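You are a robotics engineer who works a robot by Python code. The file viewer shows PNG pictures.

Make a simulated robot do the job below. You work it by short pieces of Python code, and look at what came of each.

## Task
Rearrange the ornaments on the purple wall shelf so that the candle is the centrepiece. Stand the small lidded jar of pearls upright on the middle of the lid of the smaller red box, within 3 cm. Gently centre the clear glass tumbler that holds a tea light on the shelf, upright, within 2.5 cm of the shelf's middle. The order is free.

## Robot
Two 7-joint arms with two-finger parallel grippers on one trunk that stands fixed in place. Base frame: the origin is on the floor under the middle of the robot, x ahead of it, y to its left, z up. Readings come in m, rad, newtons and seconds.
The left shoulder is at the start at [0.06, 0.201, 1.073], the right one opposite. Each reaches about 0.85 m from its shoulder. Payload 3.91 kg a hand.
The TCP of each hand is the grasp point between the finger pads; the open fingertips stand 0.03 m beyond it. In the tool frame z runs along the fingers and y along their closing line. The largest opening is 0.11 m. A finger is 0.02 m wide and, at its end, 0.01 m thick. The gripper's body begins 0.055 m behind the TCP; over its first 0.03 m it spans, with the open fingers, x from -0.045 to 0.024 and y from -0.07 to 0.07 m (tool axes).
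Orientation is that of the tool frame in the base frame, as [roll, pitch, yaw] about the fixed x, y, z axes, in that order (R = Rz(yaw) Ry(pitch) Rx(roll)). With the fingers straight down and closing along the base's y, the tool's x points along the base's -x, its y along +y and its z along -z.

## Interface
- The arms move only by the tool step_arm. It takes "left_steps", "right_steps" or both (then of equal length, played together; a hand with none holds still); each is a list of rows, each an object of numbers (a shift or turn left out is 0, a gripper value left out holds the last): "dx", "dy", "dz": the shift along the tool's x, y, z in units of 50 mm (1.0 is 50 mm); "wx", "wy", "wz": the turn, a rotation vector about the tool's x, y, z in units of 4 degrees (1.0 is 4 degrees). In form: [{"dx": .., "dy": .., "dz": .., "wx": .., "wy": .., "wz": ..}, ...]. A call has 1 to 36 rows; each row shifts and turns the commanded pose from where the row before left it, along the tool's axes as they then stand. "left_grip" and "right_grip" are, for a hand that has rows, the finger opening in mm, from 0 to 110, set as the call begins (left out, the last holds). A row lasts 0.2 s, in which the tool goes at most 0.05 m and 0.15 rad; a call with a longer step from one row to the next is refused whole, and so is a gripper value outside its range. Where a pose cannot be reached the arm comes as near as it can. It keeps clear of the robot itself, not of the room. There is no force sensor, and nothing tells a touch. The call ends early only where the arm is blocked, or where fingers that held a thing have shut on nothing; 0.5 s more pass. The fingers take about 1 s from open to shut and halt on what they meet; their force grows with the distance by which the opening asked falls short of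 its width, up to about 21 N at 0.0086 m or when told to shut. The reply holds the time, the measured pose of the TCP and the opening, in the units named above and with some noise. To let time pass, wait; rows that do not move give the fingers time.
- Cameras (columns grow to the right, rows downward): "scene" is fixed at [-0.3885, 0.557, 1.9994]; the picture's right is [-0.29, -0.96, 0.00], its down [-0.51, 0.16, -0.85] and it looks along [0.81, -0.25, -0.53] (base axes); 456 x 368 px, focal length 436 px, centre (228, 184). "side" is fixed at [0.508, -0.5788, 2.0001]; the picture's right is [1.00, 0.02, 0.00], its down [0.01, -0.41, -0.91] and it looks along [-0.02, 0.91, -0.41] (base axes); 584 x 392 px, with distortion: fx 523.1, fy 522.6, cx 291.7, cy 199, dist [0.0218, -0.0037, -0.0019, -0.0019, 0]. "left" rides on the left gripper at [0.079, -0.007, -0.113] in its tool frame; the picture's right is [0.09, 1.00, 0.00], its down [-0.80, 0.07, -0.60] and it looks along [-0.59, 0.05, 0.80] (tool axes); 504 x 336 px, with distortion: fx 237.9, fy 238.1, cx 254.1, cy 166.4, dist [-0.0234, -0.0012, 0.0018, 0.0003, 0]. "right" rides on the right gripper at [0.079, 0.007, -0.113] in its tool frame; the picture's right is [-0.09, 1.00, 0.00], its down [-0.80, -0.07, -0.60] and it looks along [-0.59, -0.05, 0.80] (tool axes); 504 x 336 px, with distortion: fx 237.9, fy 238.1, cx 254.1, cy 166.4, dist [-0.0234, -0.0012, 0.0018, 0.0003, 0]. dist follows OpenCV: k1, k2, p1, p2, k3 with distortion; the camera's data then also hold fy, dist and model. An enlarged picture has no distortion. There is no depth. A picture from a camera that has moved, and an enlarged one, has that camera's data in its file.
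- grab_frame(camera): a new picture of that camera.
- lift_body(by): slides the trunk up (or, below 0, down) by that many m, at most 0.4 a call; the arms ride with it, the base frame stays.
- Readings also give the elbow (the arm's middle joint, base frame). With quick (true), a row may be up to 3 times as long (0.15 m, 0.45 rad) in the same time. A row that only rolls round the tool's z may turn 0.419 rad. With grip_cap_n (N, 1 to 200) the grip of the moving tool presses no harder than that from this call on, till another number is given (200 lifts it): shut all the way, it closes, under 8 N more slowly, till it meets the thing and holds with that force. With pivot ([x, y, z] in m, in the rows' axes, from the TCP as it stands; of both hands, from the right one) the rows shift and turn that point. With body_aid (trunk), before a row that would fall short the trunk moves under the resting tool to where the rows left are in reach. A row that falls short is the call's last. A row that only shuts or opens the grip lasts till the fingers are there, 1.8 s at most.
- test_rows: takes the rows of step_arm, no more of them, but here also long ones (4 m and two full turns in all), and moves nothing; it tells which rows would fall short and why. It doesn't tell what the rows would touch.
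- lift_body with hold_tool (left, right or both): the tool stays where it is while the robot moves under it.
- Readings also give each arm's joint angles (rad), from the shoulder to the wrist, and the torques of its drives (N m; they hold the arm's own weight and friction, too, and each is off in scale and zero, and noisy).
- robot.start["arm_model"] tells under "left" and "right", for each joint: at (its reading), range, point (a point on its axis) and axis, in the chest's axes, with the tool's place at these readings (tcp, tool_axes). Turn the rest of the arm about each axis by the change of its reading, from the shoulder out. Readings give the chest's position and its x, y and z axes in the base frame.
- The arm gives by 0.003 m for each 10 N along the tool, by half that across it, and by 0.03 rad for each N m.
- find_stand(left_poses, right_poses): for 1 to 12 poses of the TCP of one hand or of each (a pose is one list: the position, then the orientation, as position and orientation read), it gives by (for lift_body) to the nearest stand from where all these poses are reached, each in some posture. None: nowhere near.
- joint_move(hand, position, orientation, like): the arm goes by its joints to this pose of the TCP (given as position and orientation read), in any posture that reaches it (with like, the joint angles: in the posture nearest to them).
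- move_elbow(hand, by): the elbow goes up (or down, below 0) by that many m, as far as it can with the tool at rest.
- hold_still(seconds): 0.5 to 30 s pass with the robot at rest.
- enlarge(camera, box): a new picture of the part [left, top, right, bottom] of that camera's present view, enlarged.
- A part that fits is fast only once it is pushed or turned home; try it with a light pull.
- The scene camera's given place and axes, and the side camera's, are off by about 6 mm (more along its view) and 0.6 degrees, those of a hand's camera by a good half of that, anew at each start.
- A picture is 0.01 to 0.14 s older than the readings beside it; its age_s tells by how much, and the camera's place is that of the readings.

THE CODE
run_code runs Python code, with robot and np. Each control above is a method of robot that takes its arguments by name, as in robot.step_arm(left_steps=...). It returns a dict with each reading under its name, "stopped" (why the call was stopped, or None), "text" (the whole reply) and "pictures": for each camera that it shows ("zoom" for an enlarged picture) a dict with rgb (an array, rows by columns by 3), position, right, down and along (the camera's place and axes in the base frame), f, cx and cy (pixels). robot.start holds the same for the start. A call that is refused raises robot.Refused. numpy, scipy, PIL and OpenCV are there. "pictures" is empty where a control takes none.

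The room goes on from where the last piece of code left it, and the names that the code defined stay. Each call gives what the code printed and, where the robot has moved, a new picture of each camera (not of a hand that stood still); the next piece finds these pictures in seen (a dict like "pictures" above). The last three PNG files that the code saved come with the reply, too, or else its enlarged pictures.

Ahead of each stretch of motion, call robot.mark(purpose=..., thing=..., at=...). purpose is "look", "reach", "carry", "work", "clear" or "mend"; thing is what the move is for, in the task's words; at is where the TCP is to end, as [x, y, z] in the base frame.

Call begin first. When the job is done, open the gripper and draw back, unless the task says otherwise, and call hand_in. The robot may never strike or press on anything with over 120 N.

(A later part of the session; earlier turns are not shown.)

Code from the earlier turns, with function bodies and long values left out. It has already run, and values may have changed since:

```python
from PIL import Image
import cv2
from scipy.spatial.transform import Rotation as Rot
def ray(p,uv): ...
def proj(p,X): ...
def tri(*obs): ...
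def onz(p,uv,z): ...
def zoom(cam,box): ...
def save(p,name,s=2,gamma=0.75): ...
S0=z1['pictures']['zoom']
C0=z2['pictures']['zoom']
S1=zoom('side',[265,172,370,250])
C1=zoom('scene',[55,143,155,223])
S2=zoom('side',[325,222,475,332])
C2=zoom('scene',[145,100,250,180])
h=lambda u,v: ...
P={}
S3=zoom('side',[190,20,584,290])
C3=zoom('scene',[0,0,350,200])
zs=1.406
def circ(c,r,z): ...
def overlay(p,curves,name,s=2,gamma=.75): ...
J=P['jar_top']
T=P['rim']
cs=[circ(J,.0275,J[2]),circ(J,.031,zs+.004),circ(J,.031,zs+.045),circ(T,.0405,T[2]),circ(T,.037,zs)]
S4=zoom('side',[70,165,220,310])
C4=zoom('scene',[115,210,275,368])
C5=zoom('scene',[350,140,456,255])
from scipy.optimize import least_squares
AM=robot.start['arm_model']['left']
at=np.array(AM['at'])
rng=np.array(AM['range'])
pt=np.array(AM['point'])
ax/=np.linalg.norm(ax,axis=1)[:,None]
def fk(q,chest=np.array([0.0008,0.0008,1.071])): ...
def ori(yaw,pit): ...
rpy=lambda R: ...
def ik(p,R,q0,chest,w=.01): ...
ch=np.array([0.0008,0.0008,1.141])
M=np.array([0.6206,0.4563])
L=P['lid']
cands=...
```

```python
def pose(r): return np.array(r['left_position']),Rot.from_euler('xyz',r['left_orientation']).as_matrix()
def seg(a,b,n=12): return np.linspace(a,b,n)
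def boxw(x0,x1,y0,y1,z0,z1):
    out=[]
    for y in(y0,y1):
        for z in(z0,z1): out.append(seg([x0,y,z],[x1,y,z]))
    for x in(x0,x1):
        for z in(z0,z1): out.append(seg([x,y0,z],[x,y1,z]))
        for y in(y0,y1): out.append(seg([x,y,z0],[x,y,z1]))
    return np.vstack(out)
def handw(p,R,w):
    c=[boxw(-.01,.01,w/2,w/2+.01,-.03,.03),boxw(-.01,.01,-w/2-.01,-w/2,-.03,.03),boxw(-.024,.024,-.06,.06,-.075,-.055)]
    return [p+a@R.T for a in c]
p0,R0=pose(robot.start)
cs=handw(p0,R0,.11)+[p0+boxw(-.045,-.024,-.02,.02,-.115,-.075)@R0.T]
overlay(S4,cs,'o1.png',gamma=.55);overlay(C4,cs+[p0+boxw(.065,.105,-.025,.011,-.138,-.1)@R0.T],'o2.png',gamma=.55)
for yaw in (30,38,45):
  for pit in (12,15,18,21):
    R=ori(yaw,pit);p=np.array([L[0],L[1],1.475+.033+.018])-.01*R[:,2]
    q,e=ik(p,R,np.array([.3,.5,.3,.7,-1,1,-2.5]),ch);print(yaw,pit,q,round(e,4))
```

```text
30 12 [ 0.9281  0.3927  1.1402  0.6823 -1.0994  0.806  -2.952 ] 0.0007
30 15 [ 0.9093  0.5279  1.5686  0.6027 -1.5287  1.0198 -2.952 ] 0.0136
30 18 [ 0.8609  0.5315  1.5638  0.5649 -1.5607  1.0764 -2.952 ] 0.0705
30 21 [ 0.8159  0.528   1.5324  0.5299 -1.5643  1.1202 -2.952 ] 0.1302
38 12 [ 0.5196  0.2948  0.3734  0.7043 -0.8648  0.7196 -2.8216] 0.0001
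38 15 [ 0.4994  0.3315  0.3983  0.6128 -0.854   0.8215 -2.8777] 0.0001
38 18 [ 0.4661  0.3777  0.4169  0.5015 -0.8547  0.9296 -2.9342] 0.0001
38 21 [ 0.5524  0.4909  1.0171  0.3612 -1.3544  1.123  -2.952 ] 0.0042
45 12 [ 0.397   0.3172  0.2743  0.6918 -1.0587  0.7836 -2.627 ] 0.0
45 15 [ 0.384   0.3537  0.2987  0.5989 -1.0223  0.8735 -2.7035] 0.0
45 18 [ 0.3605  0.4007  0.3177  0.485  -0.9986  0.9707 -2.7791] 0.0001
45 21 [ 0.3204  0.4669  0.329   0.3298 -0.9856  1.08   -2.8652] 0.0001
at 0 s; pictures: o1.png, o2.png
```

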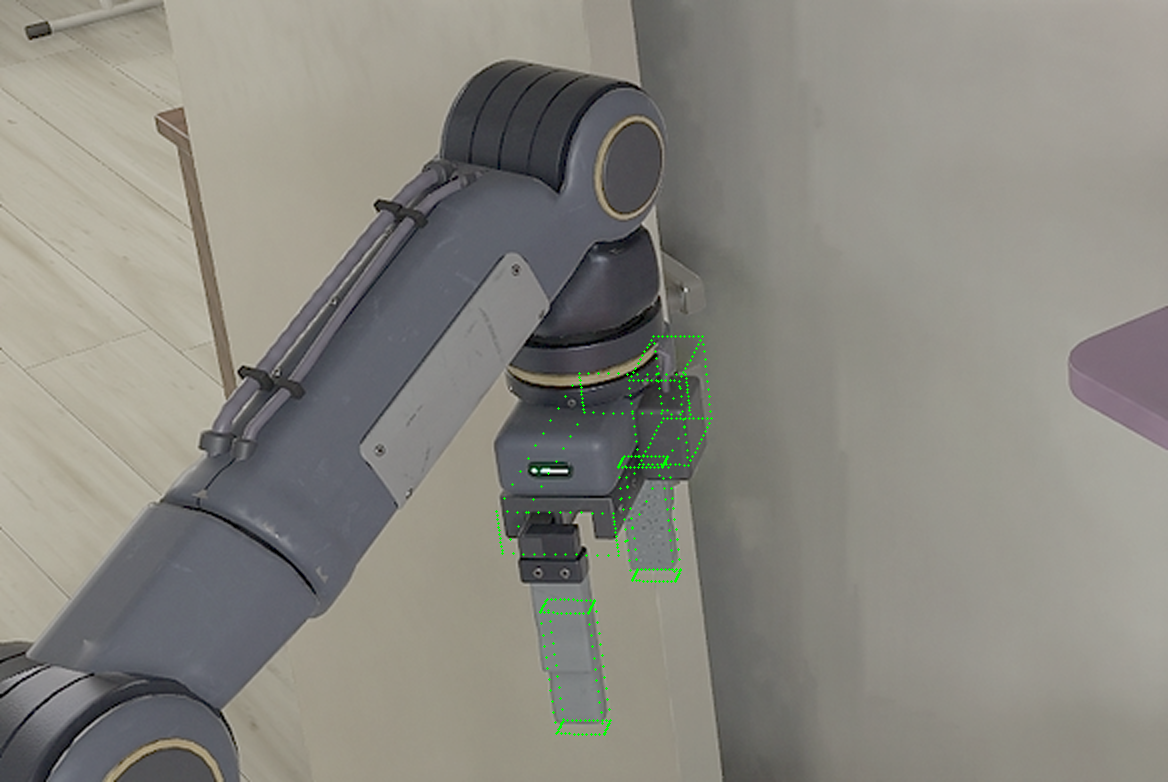

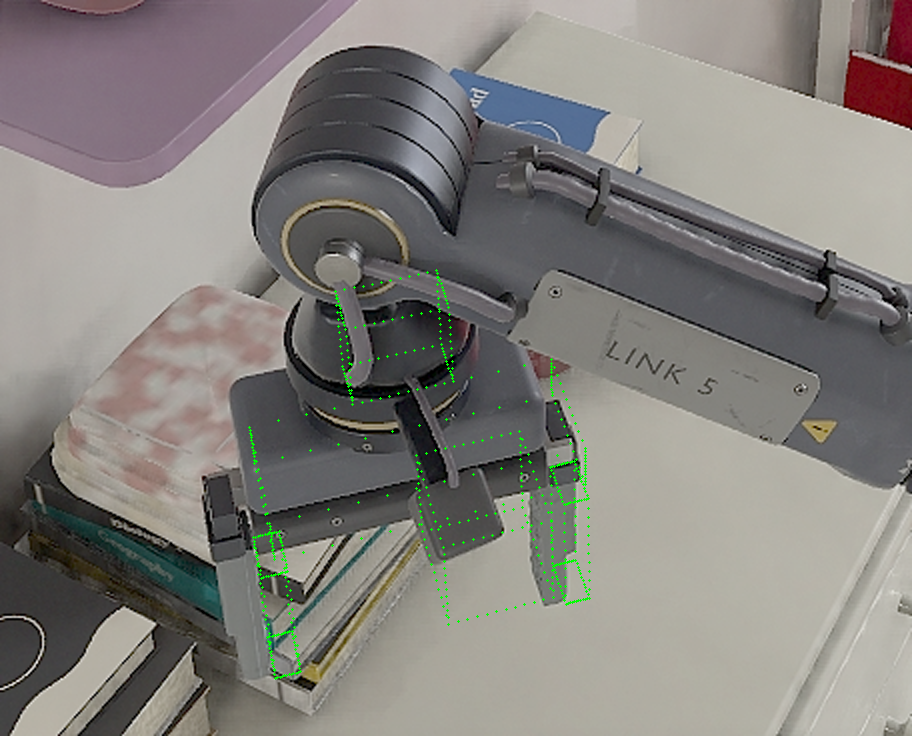

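```python
robot.mark(purpose='reach',thing='small lidded jar of pearls',at=[0.150,0.469,1.401])
r=robot.lift_body(by=0.07);print(r['text'])
def rows_from(p,R,path):
    rows=[]
    for pn,Rn in path:
        d=R.T@(pn-p)/.05;w=np.degrees(Rot.from_matrix(R.T@Rn).as_rotvec())/4
        rows.append(dict(dx=float(d[0]),dy=float(d[1]),dz=float(d[2]),wx=float(w[0]),wy=float(w[1]),wz=float(w[2])))
        p,R=pn,Rn
    return rows
def slerp(Ra,Rb,s): return Ra@Rot.from_rotvec(s*Rot.from_matrix(Ra.T@Rb).as_rotvec()).as_matrix()
def bez(cp,s):
    cp=[np.array(c,float) for c in cp]
    while len(cp)>1: cp=[a*(1-s)+b*s for a,b in zip(cp[:-1],cp[1:])]
    return cp[0]
def ease(n,a=3,b=4):
    v=np.minimum(1,np.minimum((np.arange(n)+1)/(a+1),(n-np.arange(n))/(b+1)));return np.cumsum(v)/v.sum()
def handpts(w=.11):
    return np.vstack([boxw(-.01,.01,w/2,w/2+.014,-.055,.03),boxw(-.01,.01,-w/2-.014,-w/2,-.055,.03),boxw(-.026,.026,-.07,.07,-.11,-.055),
      boxw(-.045,-.024,-.02,.02,-.11,-.06),boxw(.06,.105,-.028,.014,-.14,-.098),boxw(-.04,.04,-.03,.03,-.16,-.11)])
def sh(X):
    X=np.atleast_2d(X);return np.stack([(X[:,1]-X[:,0]+.1643)/2**.5,(X[:,0]+X[:,1]-.8878)/2**.5,X[:,2]],1)
def dbox(S,lo,hi): return np.linalg.norm(np.maximum(0,np.maximum(np.array(lo)-S,S-np.array(hi))),axis=1).min()
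def report(path,q,chest,w=.11):
    for p,R in path:
        q,e=ik(p,R,q,chest);S=sh(p+handpts(w)@R.T)
        print(p,np.round(q,2),round(e,3),'shelf %.3f upper %.3f'%(dbox(S,[-.272,0,1.388],[.272,.27,1.406]),dbox(S,[-.42,0,1.672],[.39,.27,1.695])))
p,R=pose(r);ch=np.array(r['chest position'])
Rj=ori(43,16)
pre=np.array([J[0],J[1],1.44])-.115*Rj[:,2]
path=[(bez([p,p+[.08,-.06,0.],pre-.11*ori(20,0)[:,2]+[0,0,.0],pre],s),slerp(R,Rj,s)) for s in ease(22)]
report(path,np.array(r['left_joint angles']),ch)
rows=rows_from(p,R,path);print(max(np.linalg.norm([a['wx'],a['wy'],a['wz']]) for a in rows)*np.radians(4))
print(robot.test_rows(left_steps=rows)['text'])
```

```text
t: 1.4
left_position: [0.1508, 0.4701, 1.399]
left_orientation: [-3.141, -0.002, 3.141]
left_grip_width: 0.1097
left_joint angles: [1.377, -0.344, 0.246, 1.171, -0.072, 1.984, -1.171]
left_joint torques: [-0.13, -5.44, 1.1, -5.4, -0.09, 0.01, -0.04]
left_elbow: [0.0362, 0.2077, 1.4804]
right_position: [0.4204, -0.2005, 1.2843]
right_orientation: [3.141, -0.002, 3.14]
right_grip_width: 0.11
right_joint angles: [-0.269, 0.199, 0.065, 1.389, -0.344, 1.669, 0.319]
right_joint torques: [-4.18, -7.95, 1.93, -6.19, -0.06, 0.15, -0.04]
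right_elbow: [0.1233, -0.2992, 1.4599]
trunk travel left (down, up): [-0.587, 0.003]
chest position: [0.001, 0.0005, 1.1423]
chest axes: [[1.0, 0.0, -0.0009], [0.0, 1.0, -0.0002], [0.0009, 0.0002, 1.0]]
[0.1541 0.4676 1.399 ] [ 1.58 -0.38  0.34  1.19 -0.01  1.96 -1.27] 0.008 shelf 0.159 upper 0.180
[0.1612 0.4625 1.3993] [ 1.57 -0.4   0.37  1.21 -0.03  1.93 -1.29] 0.0 shelf 0.151 upper 0.181
[0.173  0.4545 1.4004] [ 1.55 -0.44  0.42  1.25 -0.06  1.88 -1.32] 0.0 shelf 0.140 upper 0.184
[0.1906 0.4431 1.4026] [ 1.53 -0.48  0.49  1.28 -0.1   1.83 -1.35] 0.0 shelf 0.124 upper 0.188
[0.2102 0.4313 1.4058] [ 1.52 -0.52  0.57  1.31 -0.14  1.78 -1.38] 0.0 shelf 0.106 upper 0.190
[0.2315 0.4191 1.4098] [ 1.51 -0.56  0.65  1.33 -0.18  1.73 -1.4 ] 0.0 shelf 0.094 upper 0.188
[0.2541 0.4068 1.4145] [ 1.51 -0.58  0.74  1.34 -0.22  1.68 -1.43] 0.0 shelf 0.085 upper 0.185
[0.278  0.3946 1.4196] [ 1.52 -0.61  0.83  1.34 -0.25  1.63 -1.46] 0.0 shelf 0.077 upper 0.179
[0.3028 0.3827 1.4252] [ 1.54 -0.62  0.92  1.33 -0.28  1.58 -1.5 ] 0.0 shelf 0.070 upper 0.175
[0.3282 0.3713 1.4309] [ 1.57 -0.64  1.01  1.32 -0.31  1.53 -1.54] 0.0 shelf 0.065 upper 0.172
[0.354  0.3607 1.4368] [ 1.6  -0.65  1.09  1.31 -0.34  1.48 -1.59] 0.0 shelf 0.060 upper 0.169
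[0.38   0.3509 1.4427] [ 1.64 -0.67  1.16  1.29 -0.37  1.42 -1.64] 0.0 shelf 0.058 upper 0.167
[0.4058 0.3422 1.4484] [ 1.67 -0.68  1.23  1.27 -0.4   1.35 -1.7 ] 0.0 shelf 0.056 upper 0.161
[0.4313 0.3349 1.4537] [ 1.7  -0.68  1.3   1.26 -0.43  1.28 -1.77] 0.0 shelf 0.055 upper 0.149
[0.4561 0.329  1.4586] [ 1.74 -0.68  1.35  1.25 -0.46  1.2  -1.83] 0.0 shelf 0.054 upper 0.138
[0.48   0.3249 1.463 ] [ 1.77 -0.68  1.41  1.24 -0.49  1.11 -1.91] 0.0 shelf 0.053 upper 0.127
[0.5028 0.3227 1.4666] [ 1.8  -0.67  1.45  1.24 -0.52  1.02 -1.98] 0.0 shelf 0.046 upper 0.117
[0.5242 0.3226 1.4693] [ 1.82 -0.65  1.5   1.24 -0.55  0.92 -2.07] 0.0 shelf 0.037 upper 0.109
[0.5402 0.3242 1.4708] [ 1.85 -0.62  1.54  1.25 -0.58  0.84 -2.14] 0.0 shelf 0.039 upper 0.103
[0.5513 0.3265 1.4715] [ 1.87 -0.6   1.56  1.25 -0.6   0.78 -2.19] 0.0 shelf 0.044 upper 0.099
[0.5584 0.3285 1.4717] [ 1.88 -0.59  1.58  1.26 -0.61  0.74 -2.23] 0.0 shelf 0.047 upper 0.097
[0.5618 0.3296 1.4717] [ 1.89 -0.58  1.59  1.26 -0.62  0.72 -2.25] 0.0 shelf 0.048 upper 0.095
0.1376712313952981
every row is in reach
at 1 s; pictures: scene, right, left, side
```

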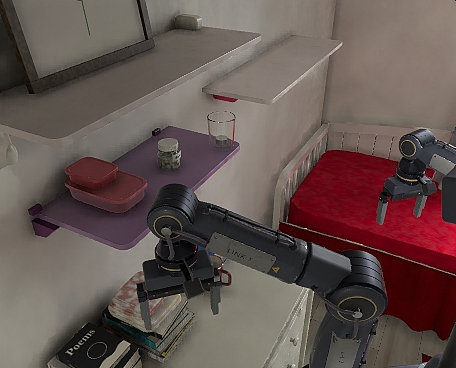

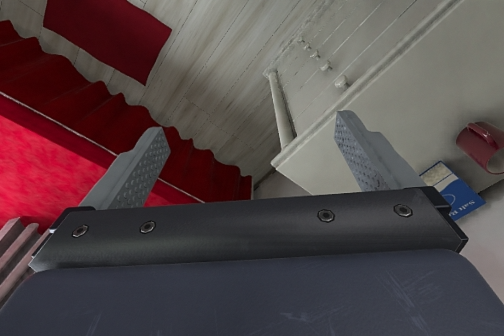

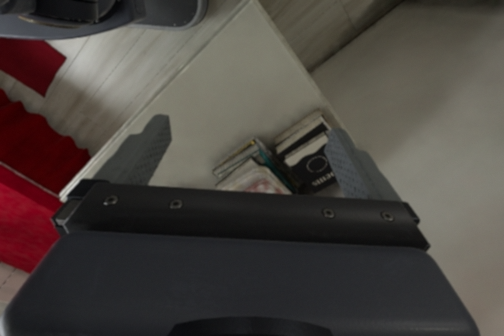

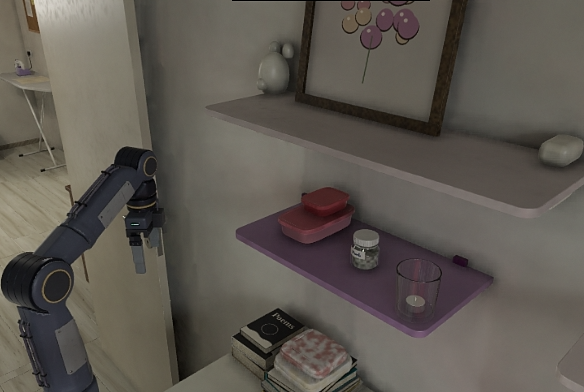

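```python
Rl=ori(45,16);Rt=ori(22,14);Rm=ori(38,14)
gj=np.array([J[0],J[1],1.44])-.01*Rj[:,2]
gl=np.array([L[0],L[1],1.51])-.01*Rl[:,2]
gt=np.array([T[0],T[1],1.46])-.01*Rt[:,2]
gm=np.array([M[0],M[1],1.46])-.01*Rm[:,2]
up=np.array([0,0,1.])
full=path[3::3]+[(gj,Rj),(gj+.09*up,Rj),(gl+.025*up,Rl),(gl+.025*up+[.01,.015,0],Rl),(gl,Rl),(gl-.08*ori(45,0)[:,2],Rl),(gt-.11*Rt[:,2],Rt),(gt,Rt),(gt+.02*up,Rt),(gm+.02*up,Rm),(gm,Rm),(gm-.15*Rm[:,2],Rm)]
print(robot.test_rows(left_steps=rows_from(p,R,full))['text'])
```

```text
every row is in reach
at 1 s; pictures: scene, side
```

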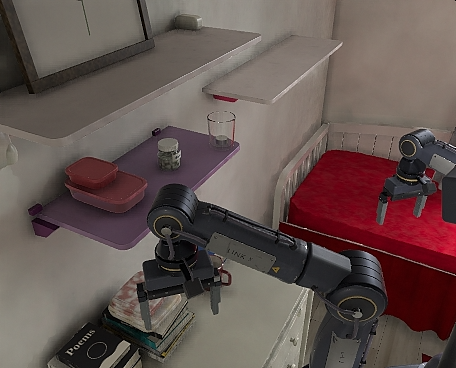

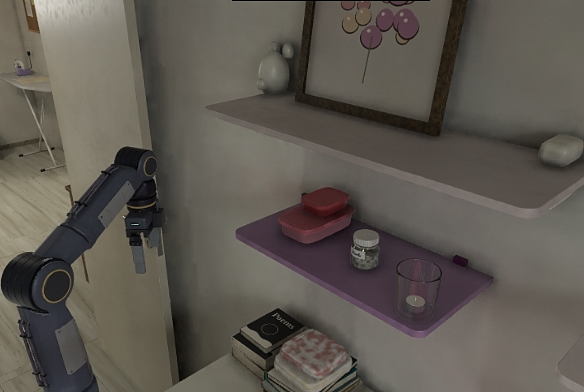

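```python
cal=[dict(p=p,R=R,w=r['left_grip_width'],S=zoom('side',[105,195,185,280]),C=zoom('scene',[125,250,235,340]))]
robot.mark(purpose='reach',thing='small lidded jar of pearls',at=[float(x) for x in pre])
r=robot.step_arm(left_steps=rows,left_grip=100);print(r['text'])
cmd=(pre,Rj)
```

```text
t: 7.1
left_position: [0.5589, 0.3287, 1.4739]
left_orientation: [3.127, -1.294, 0.765]
left_grip_width: 0.0999
left_joint angles: [1.876, -0.466, 1.74, 1.272, -0.867, 0.798, -2.121]
left_joint torques: [-2.57, 2.52, -0.1, -6.74, -0.64, -0.79, -0.1]
left_elbow: [0.106, 0.1702, 1.4763]
right_position: [0.4204, -0.201, 1.2847]
right_orientation: [3.141, -0.002, 3.14]
right_grip_width: 0.11
right_joint angles: [-0.269, 0.195, 0.065, 1.391, -0.344, 1.669, 0.319]
right_joint torques: [-3.75, -7.4, 1.77, -5.95, -0.07, 0.03, -0.04]
right_elbow: [0.1212, -0.2963, 1.4573]
left joints allow a turn about the tool's z of: [0.873, -6.283]
trunk travel left (down, up): [-0.587, 0.003]
chest position: [0.0015, -0.0, 1.1428]
chest axes: [[1.0, 0.0, -0.0014], [0.0, 1.0, 0.0002], [0.0014, -0.0002, 1.0]]
at 7 s; pictures: scene, left, side, 023_zoom.png, 024_zoom.png
```

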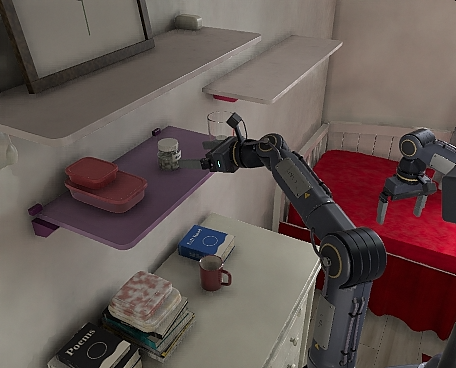

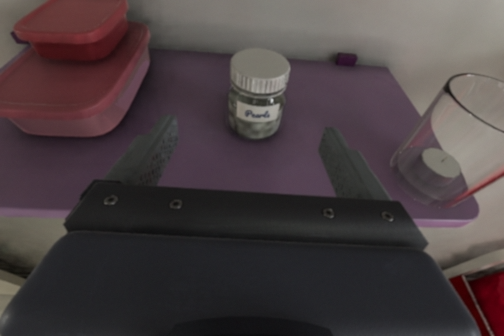

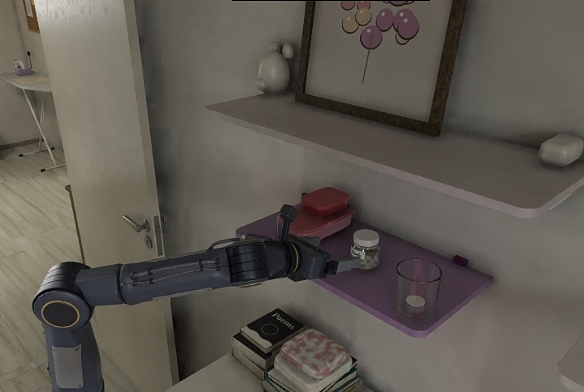

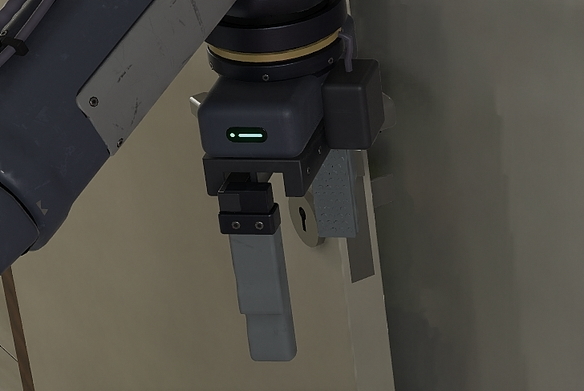

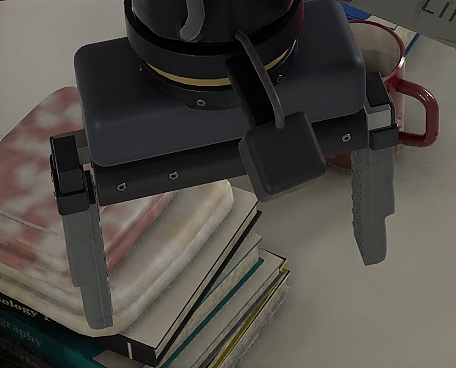

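```python
p,R=pose(r)
H0=seen['left']
S5=zoom('side',[275,200,395,290]);C6=zoom('scene',[152,108,252,188]);H1=zoom('left',[140,35,370,190])
cal.append(dict(p=p,R=R,w=r['left_grip_width'],S=S5,C=C6))
cs=handw(p,R,.1)
overlay(S5,cs,'o1.png',gamma=.55);overlay(C6,cs,'o2.png',gamma=.55)
overlay(H1,cs+[circ(J,.027,J[2]),circ(J,.031,zs+.004)],'o3.png',gamma=.65)
```

```text
at 7 s; pictures: o1.png, o2.png, o3.png
```

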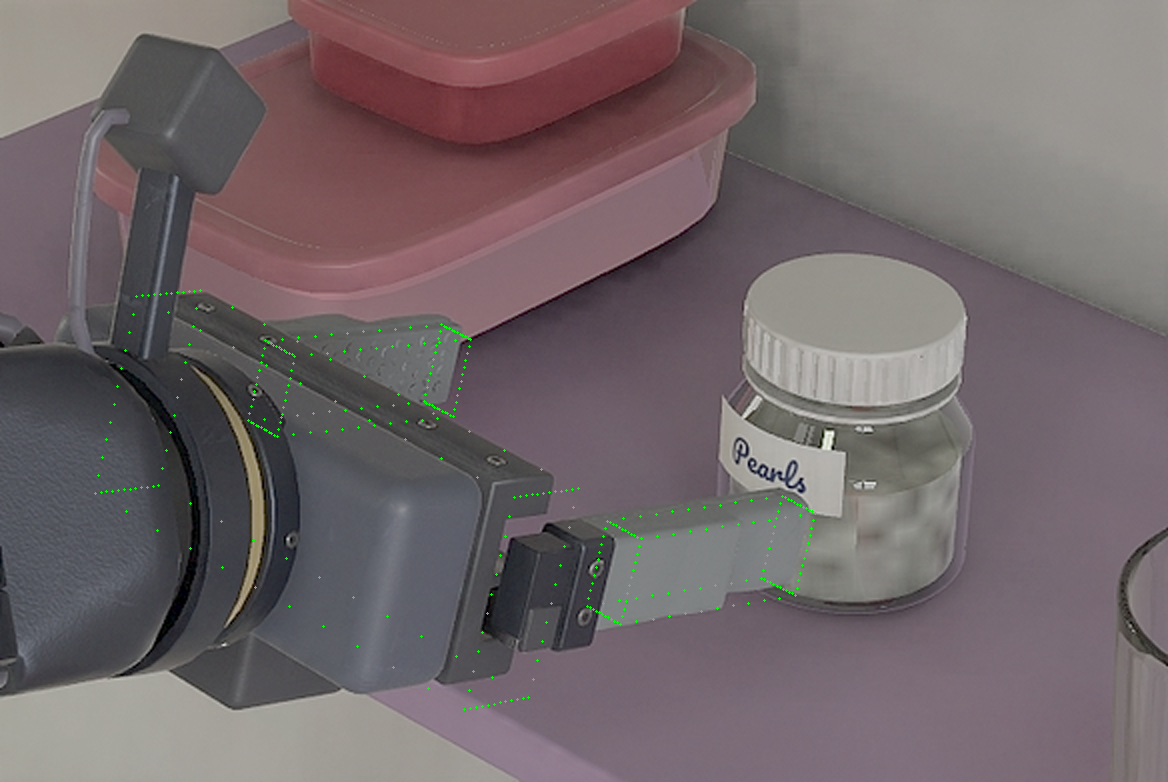

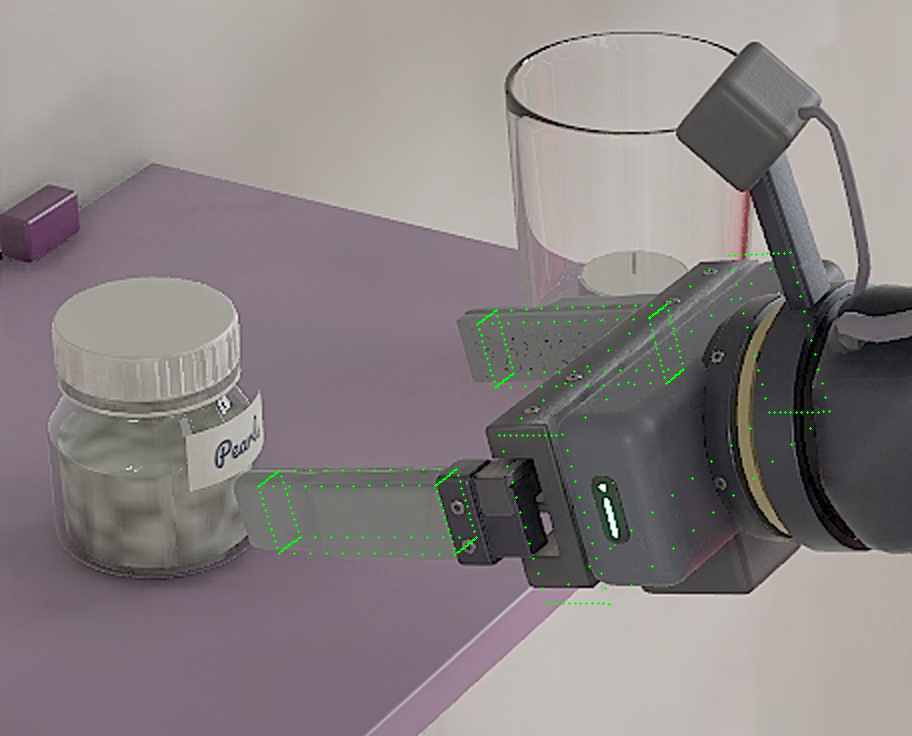

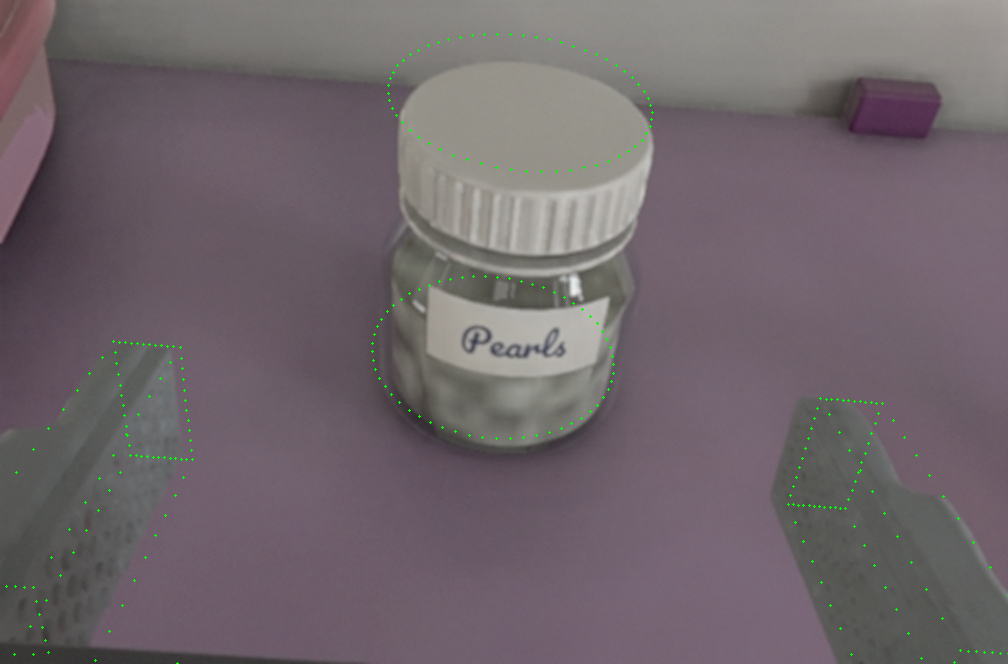

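```python
H2=zoom('left',[60,110,440,260]);H3=zoom('left',[330,40,504,225]);H4=zoom('left',[0,0,170,145])
save(H2,'h2.png',gamma=.6);save(H3,'h3.png',gamma=.6);save(H4,'h4.png',gamma=.6)
```

```text
at 7 s; pictures: h2.png, h3.png, h4.png
```

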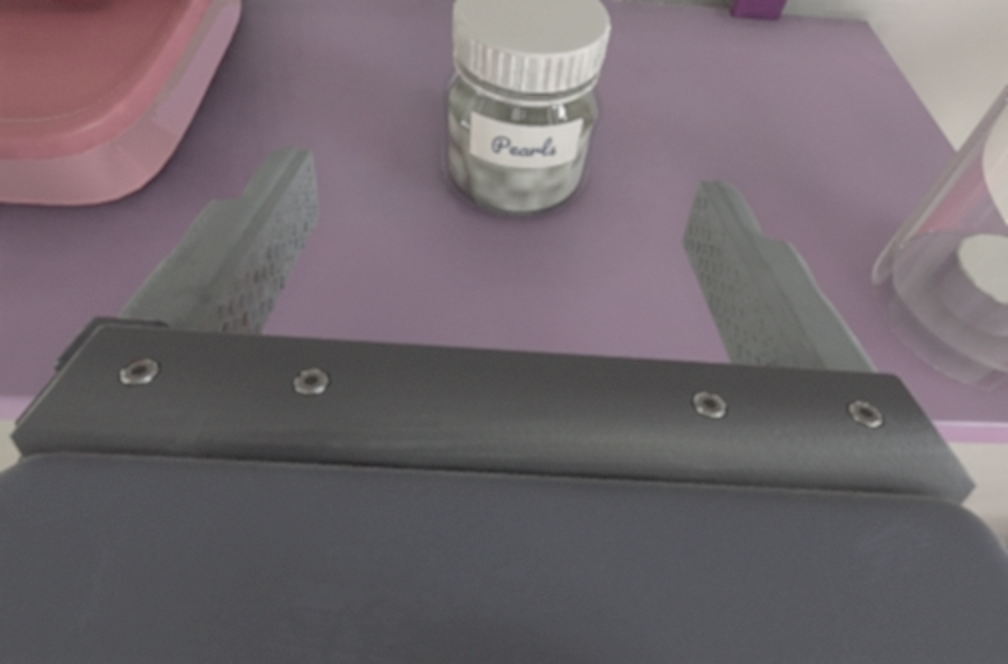

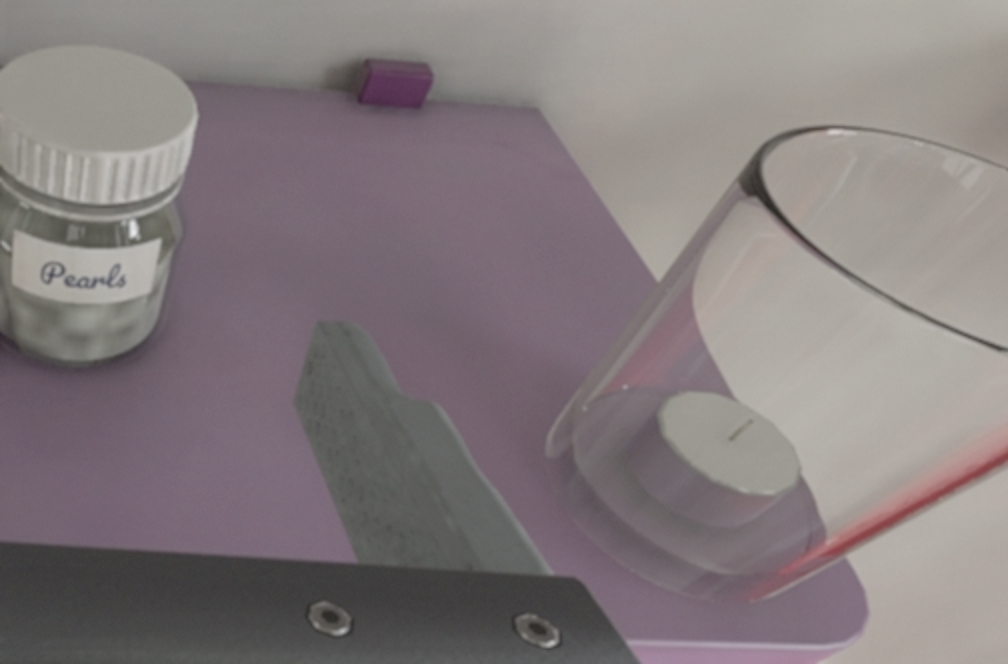

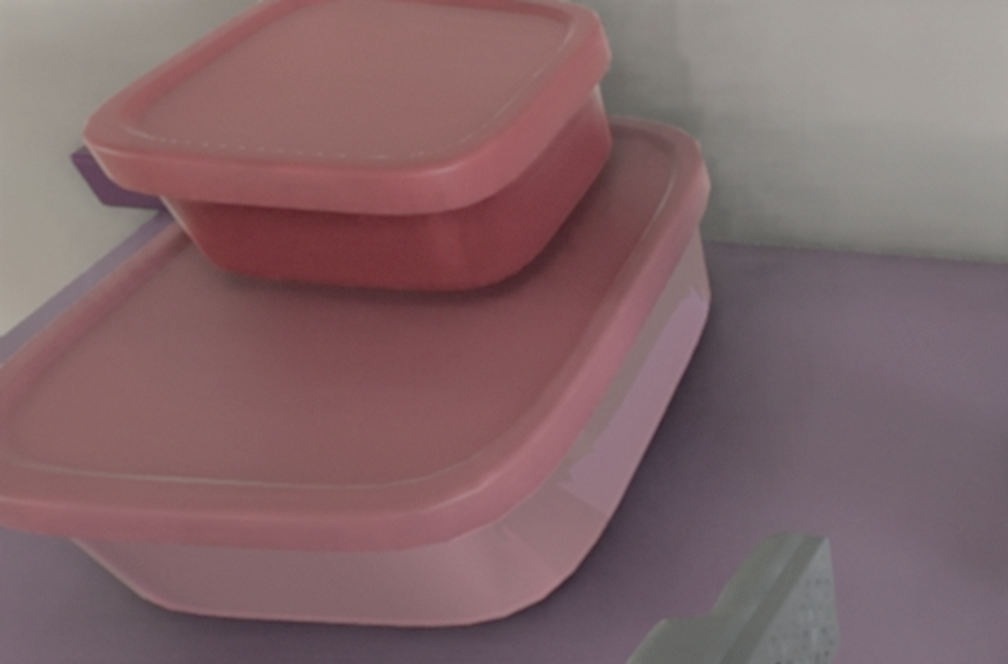

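```python
def corr(pic,c):
    A=np.stack([pic['right'],pic['down'],pic['along']],1)
    B=A@Rot.from_rotvec(c[:3]).as_matrix()
    q=dict(pic);q['position']=np.array(pic['position'])+A@c[3:6];q['right'],q['down'],q['along']=B.T
    return q
p1,R1=p,R
# world observations: name, cam, pic, uv
WO=[('jar_top','S',S2,h(344,93)),('jar_top','C',C2,h(200,390)),('jar_top','H',H1,h(526,121)),
('rim','S',S2,h(721,341)),('rim','C',C2,h(664,164)),
('tea','S',S2,h(695,559)),('tea','C',C2,h(665,348)),('tea','H',H3,h(730,440)),
('lid','S',S1,h(664,246)),('lid','C',C1,h(333,230)),
('backR','S',S0,h(1102,470)),('backR','C',C2,h(207,242)),('backR','H',H3,h(539,107)),
('labTR','S',S5,h(846,452)),('labTR','H',H1,h(609,298)),('labTR','C',C6,h(260,389)),
('labTL','S',S5,h(722,396)),('labTL','H',H1,h(429,286)),('labTL','C',C6,h(185,431)),
('labBR','S',S5,h(842,516)),('labBR','H',H1,h(598,366)),
('labBL','C',C6,h(191,490)),('labBL','H',H1,h(427,353)),
]
# tool observations
TO=[]
for i,u in enumerate([(205,307),(268,341),(427,424),(497,461)]):TO.append((('s',i),'S',S5,h(*u),p1,R1))
for i,u in enumerate([(533,410),(573,377),(671,302),(711,271)]):TO.append((('s',i),'C',C6,h(*u),p1,R1))
for i,u in enumerate([(139,372),(311,381),(709,405),(866,414)]):TO.append((('s',i),'H',H2,h(*u),p1,R1))
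for i,u in [(3,(121,187)),(2,(173,175.5)),(0,(346.5,138))]:TO.append((('s',i),'C',cal[0]['C'],u,cal[0]['p'],cal[0]['R']))
TO+=[(('t',1,-1,.1),'H',H1,h(171,347),p1,R1),(('t',-1,-1,.1),'H',H1,h(181,449),p1,R1),(('t',1,1,.1),'H',H1,h(801,398),p1,R1),(('t',-1,1,.1),'H',H1,h(770,497),p1,R1),
 (('t',1,-1,.1),'S',S5,h(466,333),p1,R1),(('t',-1,-1,.1),'S',S5,h(451,402),p1,R1),(('t',1,1,.1),'C',C6,h(456,322),p1,R1),(('t',-1,1,.1),'C',C6,h(473,382),p1,R1)]
def ba():
    names=sorted({o[0] for o in WO})
    X0=[tri(*[(o[2],o[3]) for o in WO if o[0]==n])[0] for n in names]
    t0=np.array([.022,-.067,.049,.027,.009,.03,0.])
    def un(x): return {'S':x[:6],'C':x[6:12],'H':x[12:18]},x[18:25],dict(zip(names,x[25:].reshape(-1,3)))
    def f(x):
        c,t,W=un(x);res=[]
        def rr(cam,pic,uv,X,sg):
            q=corr(pic,c[cam]);d=(X-q['position'])@q['along'];return (proj(q,X)[0]-uv)*d/q['f']/sg
        for n,cam,pic,uv in WO: res+=list(rr(cam,pic,uv,W[n],.0007))
        for k,cam,pic,uv,pp,RR in TO:
            a=np.array([t[0],[-t[2],-t[3],t[3],t[2]][k[1]],t[1]]) if k[0]=='s' else np.array([k[1]*t[4],k[2]*(k[3]/2+t[6]),t[5]])
            res+=list(rr(cam,pic,uv,pp+RR@a,.0004 if cam=='H' else .0007))
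        for k,s in(('S',1),('C',1),('H',.55)): res+=list(c[k]/(s*np.array([.007]*3+[.004,.004,.008])))
        res+=list((t-t0)/[.005,.005,.005,.005,.001,.001,.001])
        return np.array(res)
    s=least_squares(f,np.r_[np.zeros(18),t0,np.ravel(X0)],x_scale=.001)
    return un(s.x),s
(CC,tt,W),s=ba();print(CC,tt,np.round(s.fun,1))
for k,v in W.items():print(k,v)
```

```text
{'S': array([-0.0035, -0.0023,  0.0039,  0.0031, -0.0015,  0.0042]), 'C': array([ 0.0017,  0.0015, -0.0045,  0.0058,  0.002 ,  0.004 ]), 'H': array([ 0.0016,  0.0019, -0.    ,  0.002 ,  0.002 , -0.0069])} [ 0.0238 -0.0652  0.0462  0.0253  0.0094  0.0299  0.0013] [ 0.  -0.3 -0.1 -0.1  0.1  0.4  0.2 -0.5  0.3  0.4  0.1 -0.2  0.1  0.1
 -0.   0.1 -0.1  0.1 -0.1 -0.1 -0.2  0.  -0.5 -0.1  0.4  0.4 -0.1  1.4
 -1.   0.3 -0.3 -1.8  0.5 -0.5 -0.1 -1.1  1.   1.4 -0.6  0.9  0.2 -1.
  0.3  0.5  0.1 -0.5  0.4  0.   0.3 -0.3  0.3  0.   0.1 -0.1 -0.5  0.1
  0.4  0.1  0.3 -0.2 -0.3  0.3 -0.2 -0.3  0.2  0.2  0.2  0.3  0.2  0.4
  0.2 -0.1  0.3  0.1 -0.2  0.1 -0.1  0.4  0.6  0.7 -0.8  0.3  0.4 -0.9
 -0.2 -1.1 -0.7  0.3 -0.2 -0.3 -0.3 -0.3 -0.5 -0.3  0.6  0.8 -0.4  0.5
  0.2  0.2 -0.6  1.4  0.5  0.5  0.4  0.5 -0.   0.9  0.9 -1.6  0.4  0.4
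 -0.6 -0.3  0.4 -0.1  1.3]
backR [0.9032 0.353  1.4049]
jar_top [0.6411 0.3984 1.4766]
labBL [0.6102 0.3936 1.4352]
labBR [0.6364 0.3652 1.4363]
labTL [0.61   0.3937 1.4539]
labTR [0.637  0.3673 1.4524]
lid [0.5623 0.596  1.476 ]
rim [0.7169 0.2295 1.4978]
tea [0.7165 0.2296 1.4316]
at 7 s; pictures: none, as the robot has not moved
```

```python
cS=lambda q:corr(q,CC['S']);cC=lambda q:corr(q,CC['C']);cH=lambda q:corr(q,CC['H'])
X,e=tri((cS(S5),h(216,50)),(cC(C6),h(754,42)));print('cam top',X,e,R1.T@(X-p1))
X,e=tri((cS(S3),h(1005,553)),(cC(C3),h(692,89)));print('upR',X,e)
X,e=tri((cS(S3),h(50,254)),(cC(C3),h(145,370)));print('upL',X,e)
A=zoom('side',[195,85,315,175]);B=zoom('scene',[0,100,110,190])
save(A,'a.png',gamma=.6);save(B,'b.png',gamma=.6)
zs=1.406
for nm,pic,us in [('front S',cS(S0),[(80,299),(400,472),(760,672)]),('front C',cC(C0),[(450,623),(650,442),(845,265)]),('front H',cH(H2),[(5,393),(990,421)]),
 ('left S',cS(S0),[(85,269),(320,175)]),('left C',cC(C0),[(88,514),(385,631)]),('right S',cS(S0),[(840,672),(1100,471)]),('right C',cC(C0),[(586,180),(835,238)]),('right H',cH(H3),[(540,108),(655,278)]),
 ('back S',cS(S0),[(535,232),(930,396)]),('back C',cC(C0),[(110,489),(375,315),(515,225)])]:
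    Xs=np.array([onz(pic,h(*u),zs) for u in us]);print(nm,'x+y',Xs[:,0]+Xs[:,1],'y-x',Xs[:,1]-Xs[:,0])
```

```text
cam top [0.4903 0.2641 1.6066] [0.00022622196456668835, 0.0002262219645665887] [ 0.1019  0.0009 -0.1269]
upR [0.8159 0.0681 1.693 ] [9.042473721848568e-05, 9.04247372186433e-05]
upL [0.2699 0.6273 1.6889] [0.0008683506021004859, 0.0008683506021002179]
front S x+y [0.8829 0.885  0.8823] y-x [ 0.172  -0.199  -0.5137]
front C x+y [0.8763 0.8773 0.8792] y-x [ 0.1848 -0.1046 -0.4999]
front H x+y [0.8815 0.8821] y-x [-0.0264 -0.4698]
left S x+y [0.9202 1.2019] y-x [0.2122 0.2089]
left C x+y [1.2378 0.9145] y-x [0.2161 0.2162]
right S x+y [0.9184 1.2515] y-x [-0.5485 -0.5509]
right C x+y [1.2524 0.9188] y-x [-0.5484 -0.553 ]
right H x+y [1.2526 1.087 ] y-x [-0.5482 -0.5485]
back S x+y [1.2554 1.2566] y-x [-0.0123 -0.4093]
back C x+y [1.2502 1.254  1.2537] y-x [ 0.1809 -0.1699 -0.4087]
at 7 s; pictures: a.png, b.png
```

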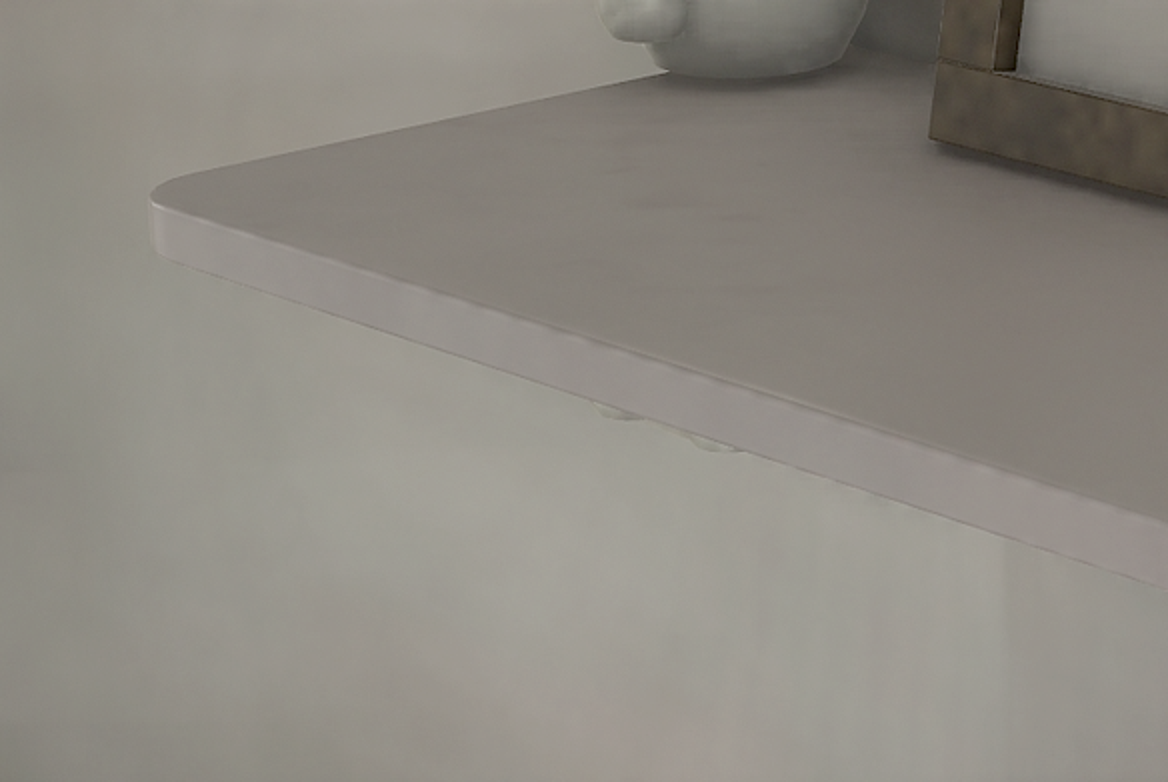

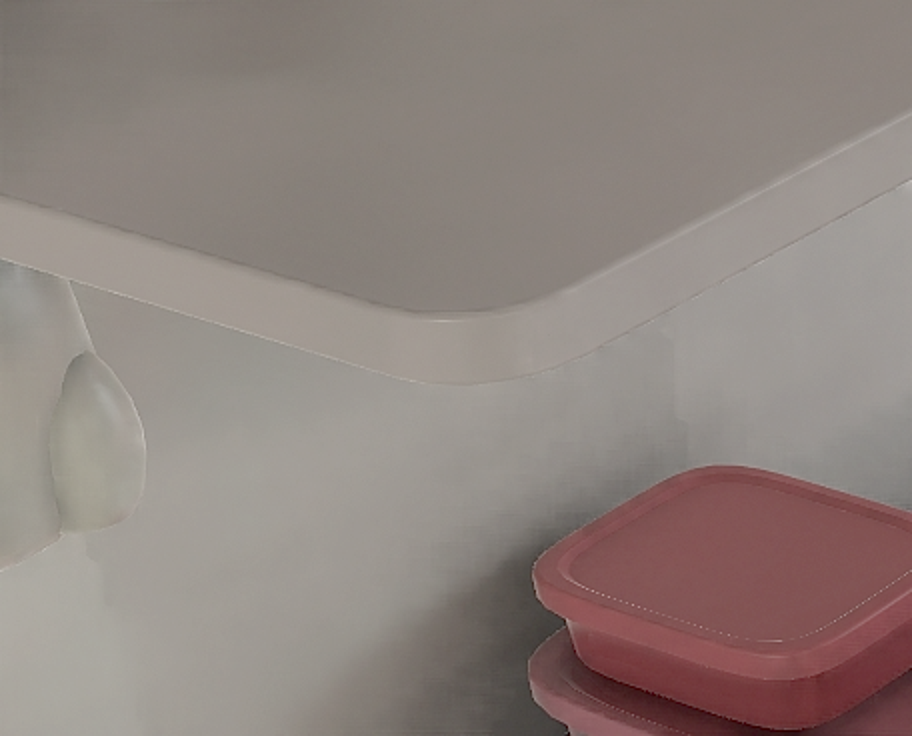

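```python
J=W['jar_top'];T=W['rim'];L=W['lid'];M=np.array([0.6178,0.4498])
cmd=(p1.copy(),Rj.copy())
def go(path,**k):
    global cmd,r
    r=robot.step_arm(left_steps=rows_from(cmd[0],cmd[1],path),**k)
    cmd=path[-1];pm,Rm_=pose(r)
    print('stopped',r['stopped'],'t',r['t'],'pos',pm,'err',pm-cmd[0],'rot err',Rot.from_matrix(Rm_@cmd[1].T).as_rotvec(),'grip',r['left_grip_width'])
    print('q',r['left_joint angles'],'tau',r['left_joint torques'],'elbow',r['left_elbow'],'chest',r['chest position'])
def curve(cps,Rb,n,a=2,b=3):
    cps=[cmd[0]]+list(cps);ss=np.linspace(0,1,200);X=np.array([bez(cps,s) for s in ss])
    d=np.r_[0,np.cumsum(np.linalg.norm(np.diff(X,axis=0),axis=1))];d/=d[-1]
    return [(bez(cps,np.interp(e,d,ss)),slerp(cmd[1],Rb,e)) for e in ease(n,a,b)]
Rj2=ori(43,17);Rl=ori(45,17)
gj=np.array([J[0],J[1],1.4335])-.008*Rj2[:,2]
gl=np.array([L[0],L[1],1.4335+.068])-.008*Rl[:,2]
path=curve([gj-.05*Rj2[:,2]],gj_R:=Rj2,1) if False else curve([gj-.05*Rj2[:,2],gj],Rj2,8)
tr=robot.test_rows(left_steps=rows_from(*cmd,path+[(gj+.085*up,Rj2),(gl+.018*up,Rl),(gl,Rl)]))['text'];print(tr)
if tr.startswith('every row'):
    robot.mark(purpose='reach',thing='small lidded jar of pearls',at=[float(x) for x in gj])
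    go(path)
    A=zoom('side',[300,195,420,285]);B=zoom('scene',[135,108,235,188])
    save(A,'a.png',gamma=.6);save(B,'b.png',gamma=.6)
```

```text
left hand would fall short: row 7, 8, 9, 10, 11 (row 7: joint 1 at its end (1 is at the shoulder); short by 0.009 m and 0.0 rad; another posture of the arm reaches the last pose; with body_aid the robot looks for a place from which the rows are in reach)
at 7 s; pictures: scene, side
```

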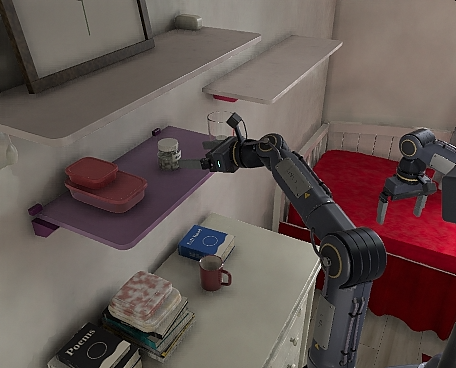

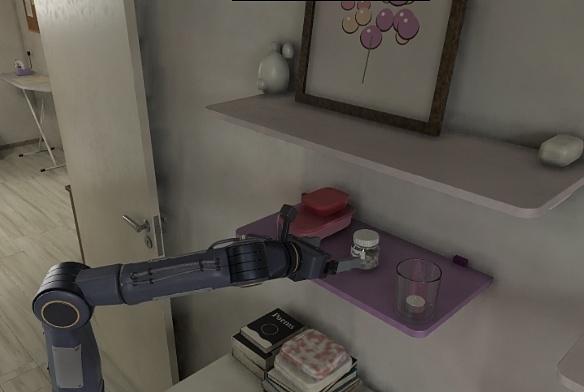

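```python
qn=np.array(r['left_joint angles']);ch=np.array(r['chest position'])
pf,Rf,js=fk(qn,ch);print(pf,cmd[0])
def sh(X):
    X=np.atleast_2d(X);return np.stack([(X[:,1]-X[:,0]+.168)/2**.5,(X[:,0]+X[:,1]-.881)/2**.5,X[:,2]],1)
def cyl(X,c,rad,top): return np.hypot(np.maximum(0,np.linalg.norm(X[:,:2]-c[:2],axis=1)-rad),np.maximum(0,X[:,2]-top)).min()
def jsim(qa,qb,verbose=False):
    out=[]
    for s in np.linspace(0,1,11):
        a,b,js=fk(qa+(qb-qa)*s,ch);X=a+handpts(.1)@b.T;S=sh(X)
        out.append([np.linalg.norm(a-pf),dbox(S,[-.272,0,1.388],[.272,.27,1.406]),dbox(S,[-.42,0,1.672],[.39,.27,1.695]),cyl(X,J,.031,1.477),cyl(X,T,.04,1.498)])
        if verbose: print(a,np.round(out[-1],3),js[3])
    out=np.array(out);return out[:,0].max(),out[:,1:].min(0)
for q0 in ([-.6,.3,-.5,1.27,-1,.9,-2.1],[-.2,.3,0,1.27,-1.3,.9,-2.1],[.2,.3,.5,1.27,-1.4,.9,-2.1],[.5,.3,.9,1.27,-1.5,.9,-2.1],[.8,.4,1.3,1.27,-1.6,1,-2.1],[1.1,.6,1.7,1.27,-1.7,1,-2.1]):
    q,e=ik(pf,Rf,np.array(q0),ch);print(np.round(q,2),round(e,4),fk(q,ch)[2][3],jsim(qn,q))
```

```text
[0.5562 0.3293 1.4748] [0.5589 0.3287 1.4739]
[-0.78  0.22 -0.52  1.27 -1.37  1.08 -1.95] 0.0 [0.1139 0.2644 1.4708] (np.float64(0.16475429769398467), array([0.0307, 0.0433, 0.0131, 0.0799]))
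[-0.35  0.2   0.03  1.27 -1.5   1.18 -1.94] 0.0 [0.1239 0.2927 1.4623] (np.float64(0.14792765554853662), array([0.0482, 0.0515, 0.0313, 0.0799]))
[ 0.02  0.22  0.51  1.27 -1.62  1.26 -1.94] 0.0 [0.1354 0.3156 1.4522] (np.float64(0.13109604852079962), array([0.0507, 0.0598, 0.0386, 0.0799]))
[ 0.26  0.27  0.86  1.27 -1.72  1.35 -1.95] 0.0001 [0.1483 0.3351 1.4408] (np.float64(0.11920518381809078), array([0.0507, 0.0649, 0.0419, 0.0799]))
[ 0.44  0.36  1.17  1.27 -1.85  1.45 -1.97] 0.0001 [0.168  0.3567 1.4233] (np.float64(0.11084603527407288), array([0.0507, 0.0673, 0.0434, 0.0799]))
[ 0.51  0.46  1.39  1.27 -2.    1.56 -2.01] 0.0001 [0.1915 0.3741 1.4023] (np.float64(0.10803185774727606), array([0.0507, 0.0678, 0.0436, 0.0799]))
at 7 s; pictures: none, as the robot has not moved
```

```python
pre2=gj-.095*Rj2[:,2]
off=pf-cmd[0]
qb,e=ik(pre2+off,Rj2,np.array([.35,.3,.7,1.2,-1.5,1.1,-2.1]),ch);print(qb,e,pre2)
print(jsim(qn,qb,True))
for s in np.linspace(0,1,6):
    a,b,js=fk(qn+(qb-qn)*s,ch);print('camtop',sh(a+b@[.103,0,-.127])[0],'wrist',sh(js[5])[0],'z',b[:,2])
q=qb
for pp,RR in [(gj,Rj2),(gj+.085*up,Rj2),(gl+.018*up,Rl),(gl,Rl),(gt,Rt),(gm,Rm)]:
    q,e=ik(pp+off,RR,q,ch);print(np.round(q,2),round(e,4))
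```

```text
[ 0.1749  0.2765  0.7151  1.2561 -1.6699  1.305  -1.9451] 3.1653014702815195e-05 [0.5691 0.3312 1.4636]
[0.5562 0.3293 1.4748] [0.    0.051 0.093 0.057 0.08 ] [0.1059 0.1686 1.4765]
[0.5254 0.3381 1.5103] [0.048 0.084 0.091 0.071 0.11 ] [0.0777 0.1881 1.4805]
[0.4999 0.3523 1.5332] [0.084 0.105 0.095 0.088 0.141] [0.0566 0.2122 1.4809]
[0.4823 0.3692 1.5444] [0.109 0.113 0.094 0.099 0.168] [0.0437 0.2387 1.4786]
[0.4741 0.3855 1.5455] [0.122 0.113 0.087 0.1   0.184] [0.0394 0.2657 1.4742]
[0.4754 0.398  1.5387] [0.124 0.104 0.074 0.092 0.189] [0.0437 0.2908 1.4686]
[0.4853 0.404  1.5263] [0.115 0.092 0.062 0.075 0.183] [0.0557 0.3121 1.4624]
[0.502  0.4012 1.5106] [0.097 0.077 0.056 0.053 0.168] [0.0744 0.3277 1.4562]
[0.5228 0.3885 1.4938] [0.071 0.062 0.061 0.035 0.144] [0.0979 0.3361 1.4508]
[0.5452 0.3653 1.4779] [0.038 0.049 0.075 0.03  0.112] [0.1242 0.3363 1.4463]
[0.5664 0.3318 1.4645] [0.015 0.04  0.093 0.052 0.074] [0.1512 0.3277 1.4431]
(np.float64(0.12386288973711942), array([0.0402, 0.0565, 0.0299, 0.0737]))
camtop [-0.038  -0.0909  1.6084] wrist [-0.0349 -0.1939  1.5306] z [ 0.7033  0.6568 -0.272 ]
camtop [ 0.0285 -0.122   1.6605] wrist [ 0.0216 -0.2205  1.5772] z [ 0.7149  0.6654 -0.2146]
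camtop [ 0.0772 -0.1155  1.6729] wrist [ 0.063  -0.2148  1.5916] z [ 0.7123  0.665  -0.2246]
camtop [ 0.0834 -0.0883  1.6581] wrist [ 0.0684 -0.1914  1.5817] z [ 0.7049  0.6558 -0.2702]
camtop [ 0.0396 -0.0675  1.6302] wrist [ 0.0309 -0.1735  1.5569] z [ 0.6968  0.648  -0.3075]
camtop [-0.0439 -0.0791  1.6001] wrist [-0.0403 -0.1837  1.5245] z [ 0.6994  0.6522 -0.2924]
[ 0.25  0.43  0.67  1.07 -1.71  1.14 -2.01] 0.0
[ 0.06  0.53  0.69  0.65 -1.71  1.25 -2.34] 0.0001
[ 0.61  0.39  0.83  0.63 -1.35  1.   -2.65] 0.0001
[ 0.69  0.36  0.82  0.74 -1.33  0.94 -2.57] 0.0
[-0.02  0.65  0.74  0.84 -1.75  1.04 -2.2 ] 0.0001
[ 0.42  0.3   0.64  1.1  -1.54  0.89 -2.15] 0.0001
at 7 s; pictures: none, as the robot has not moved
```

```python
pre2=gj-.103*Rj2[:,2]
qb,e=ik(pre2+off,Rj2,np.array([.35,.3,.7,1.2,-1.5,1.1,-2.1]),ch);print(jsim(qn,qb))
robot.mark(purpose='reach',thing='small lidded jar of pearls',at=[float(x) for x in pre2])
r=robot.joint_move(hand='left',position=[float(x) for x in pre2],orientation=[float(x) for x in rpy(Rj2)],like=[float(x) for x in qb])
print(r['text'],pre2,qb)
cmd=(pre2,Rj2)
path=curve([gj],Rj2,7)
print(robot.test_rows(left_steps=rows_from(*cmd,path+[(gj+.04*up,Rj2),(gj+.085*up,Rj2),((gj+gl)/2+.052*up,Rj2),(gl+.018*up,Rl),(gl,Rl)]))['text'])
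```

```text
(np.float64(0.12214529114222455), array([0.0425, 0.0607, 0.0372, 0.0746]))
t: 10.7
left_position: [0.5645, 0.3262, 1.4665]
left_orientation: [3.138, -1.276, 0.754]
left_grip_width: 0.0999
left_joint angles: [0.136, 0.264, 0.682, 1.264, -1.66, 1.311, -1.937]
left_joint torques: [-2.79, -10.85, 3.21, -4.77, -0.99, -0.59, -0.03]
left_elbow: [0.1466, 0.3255, 1.4448]
right_position: [0.4207, -0.201, 1.2843]
right_orientation: [3.141, -0.002, 3.14]
right_grip_width: 0.11
right_joint angles: [-0.269, 0.195, 0.065, 1.393, -0.344, 1.667, 0.319]
right_joint torques: [-3.42, -7.64, 1.66, -5.56, -0.02, -0.04, -0.01]
right_elbow: [0.1212, -0.2963, 1.4573]
trunk travel left (down, up): [-0.587, 0.003]
chest position: [0.0014, -0.0004, 1.1427]
chest axes: [[1.0, 0.0, -0.0016], [0.0, 1.0, 0.0], [0.0016, 0.0, 1.0]] [0.5635 0.326  1.466 ] [ 0.1676  0.2664  0.7222  1.2669 -1.6672  1.3213 -1.9421]
every row is in reach
at 11 s; pictures: scene, left, side
```

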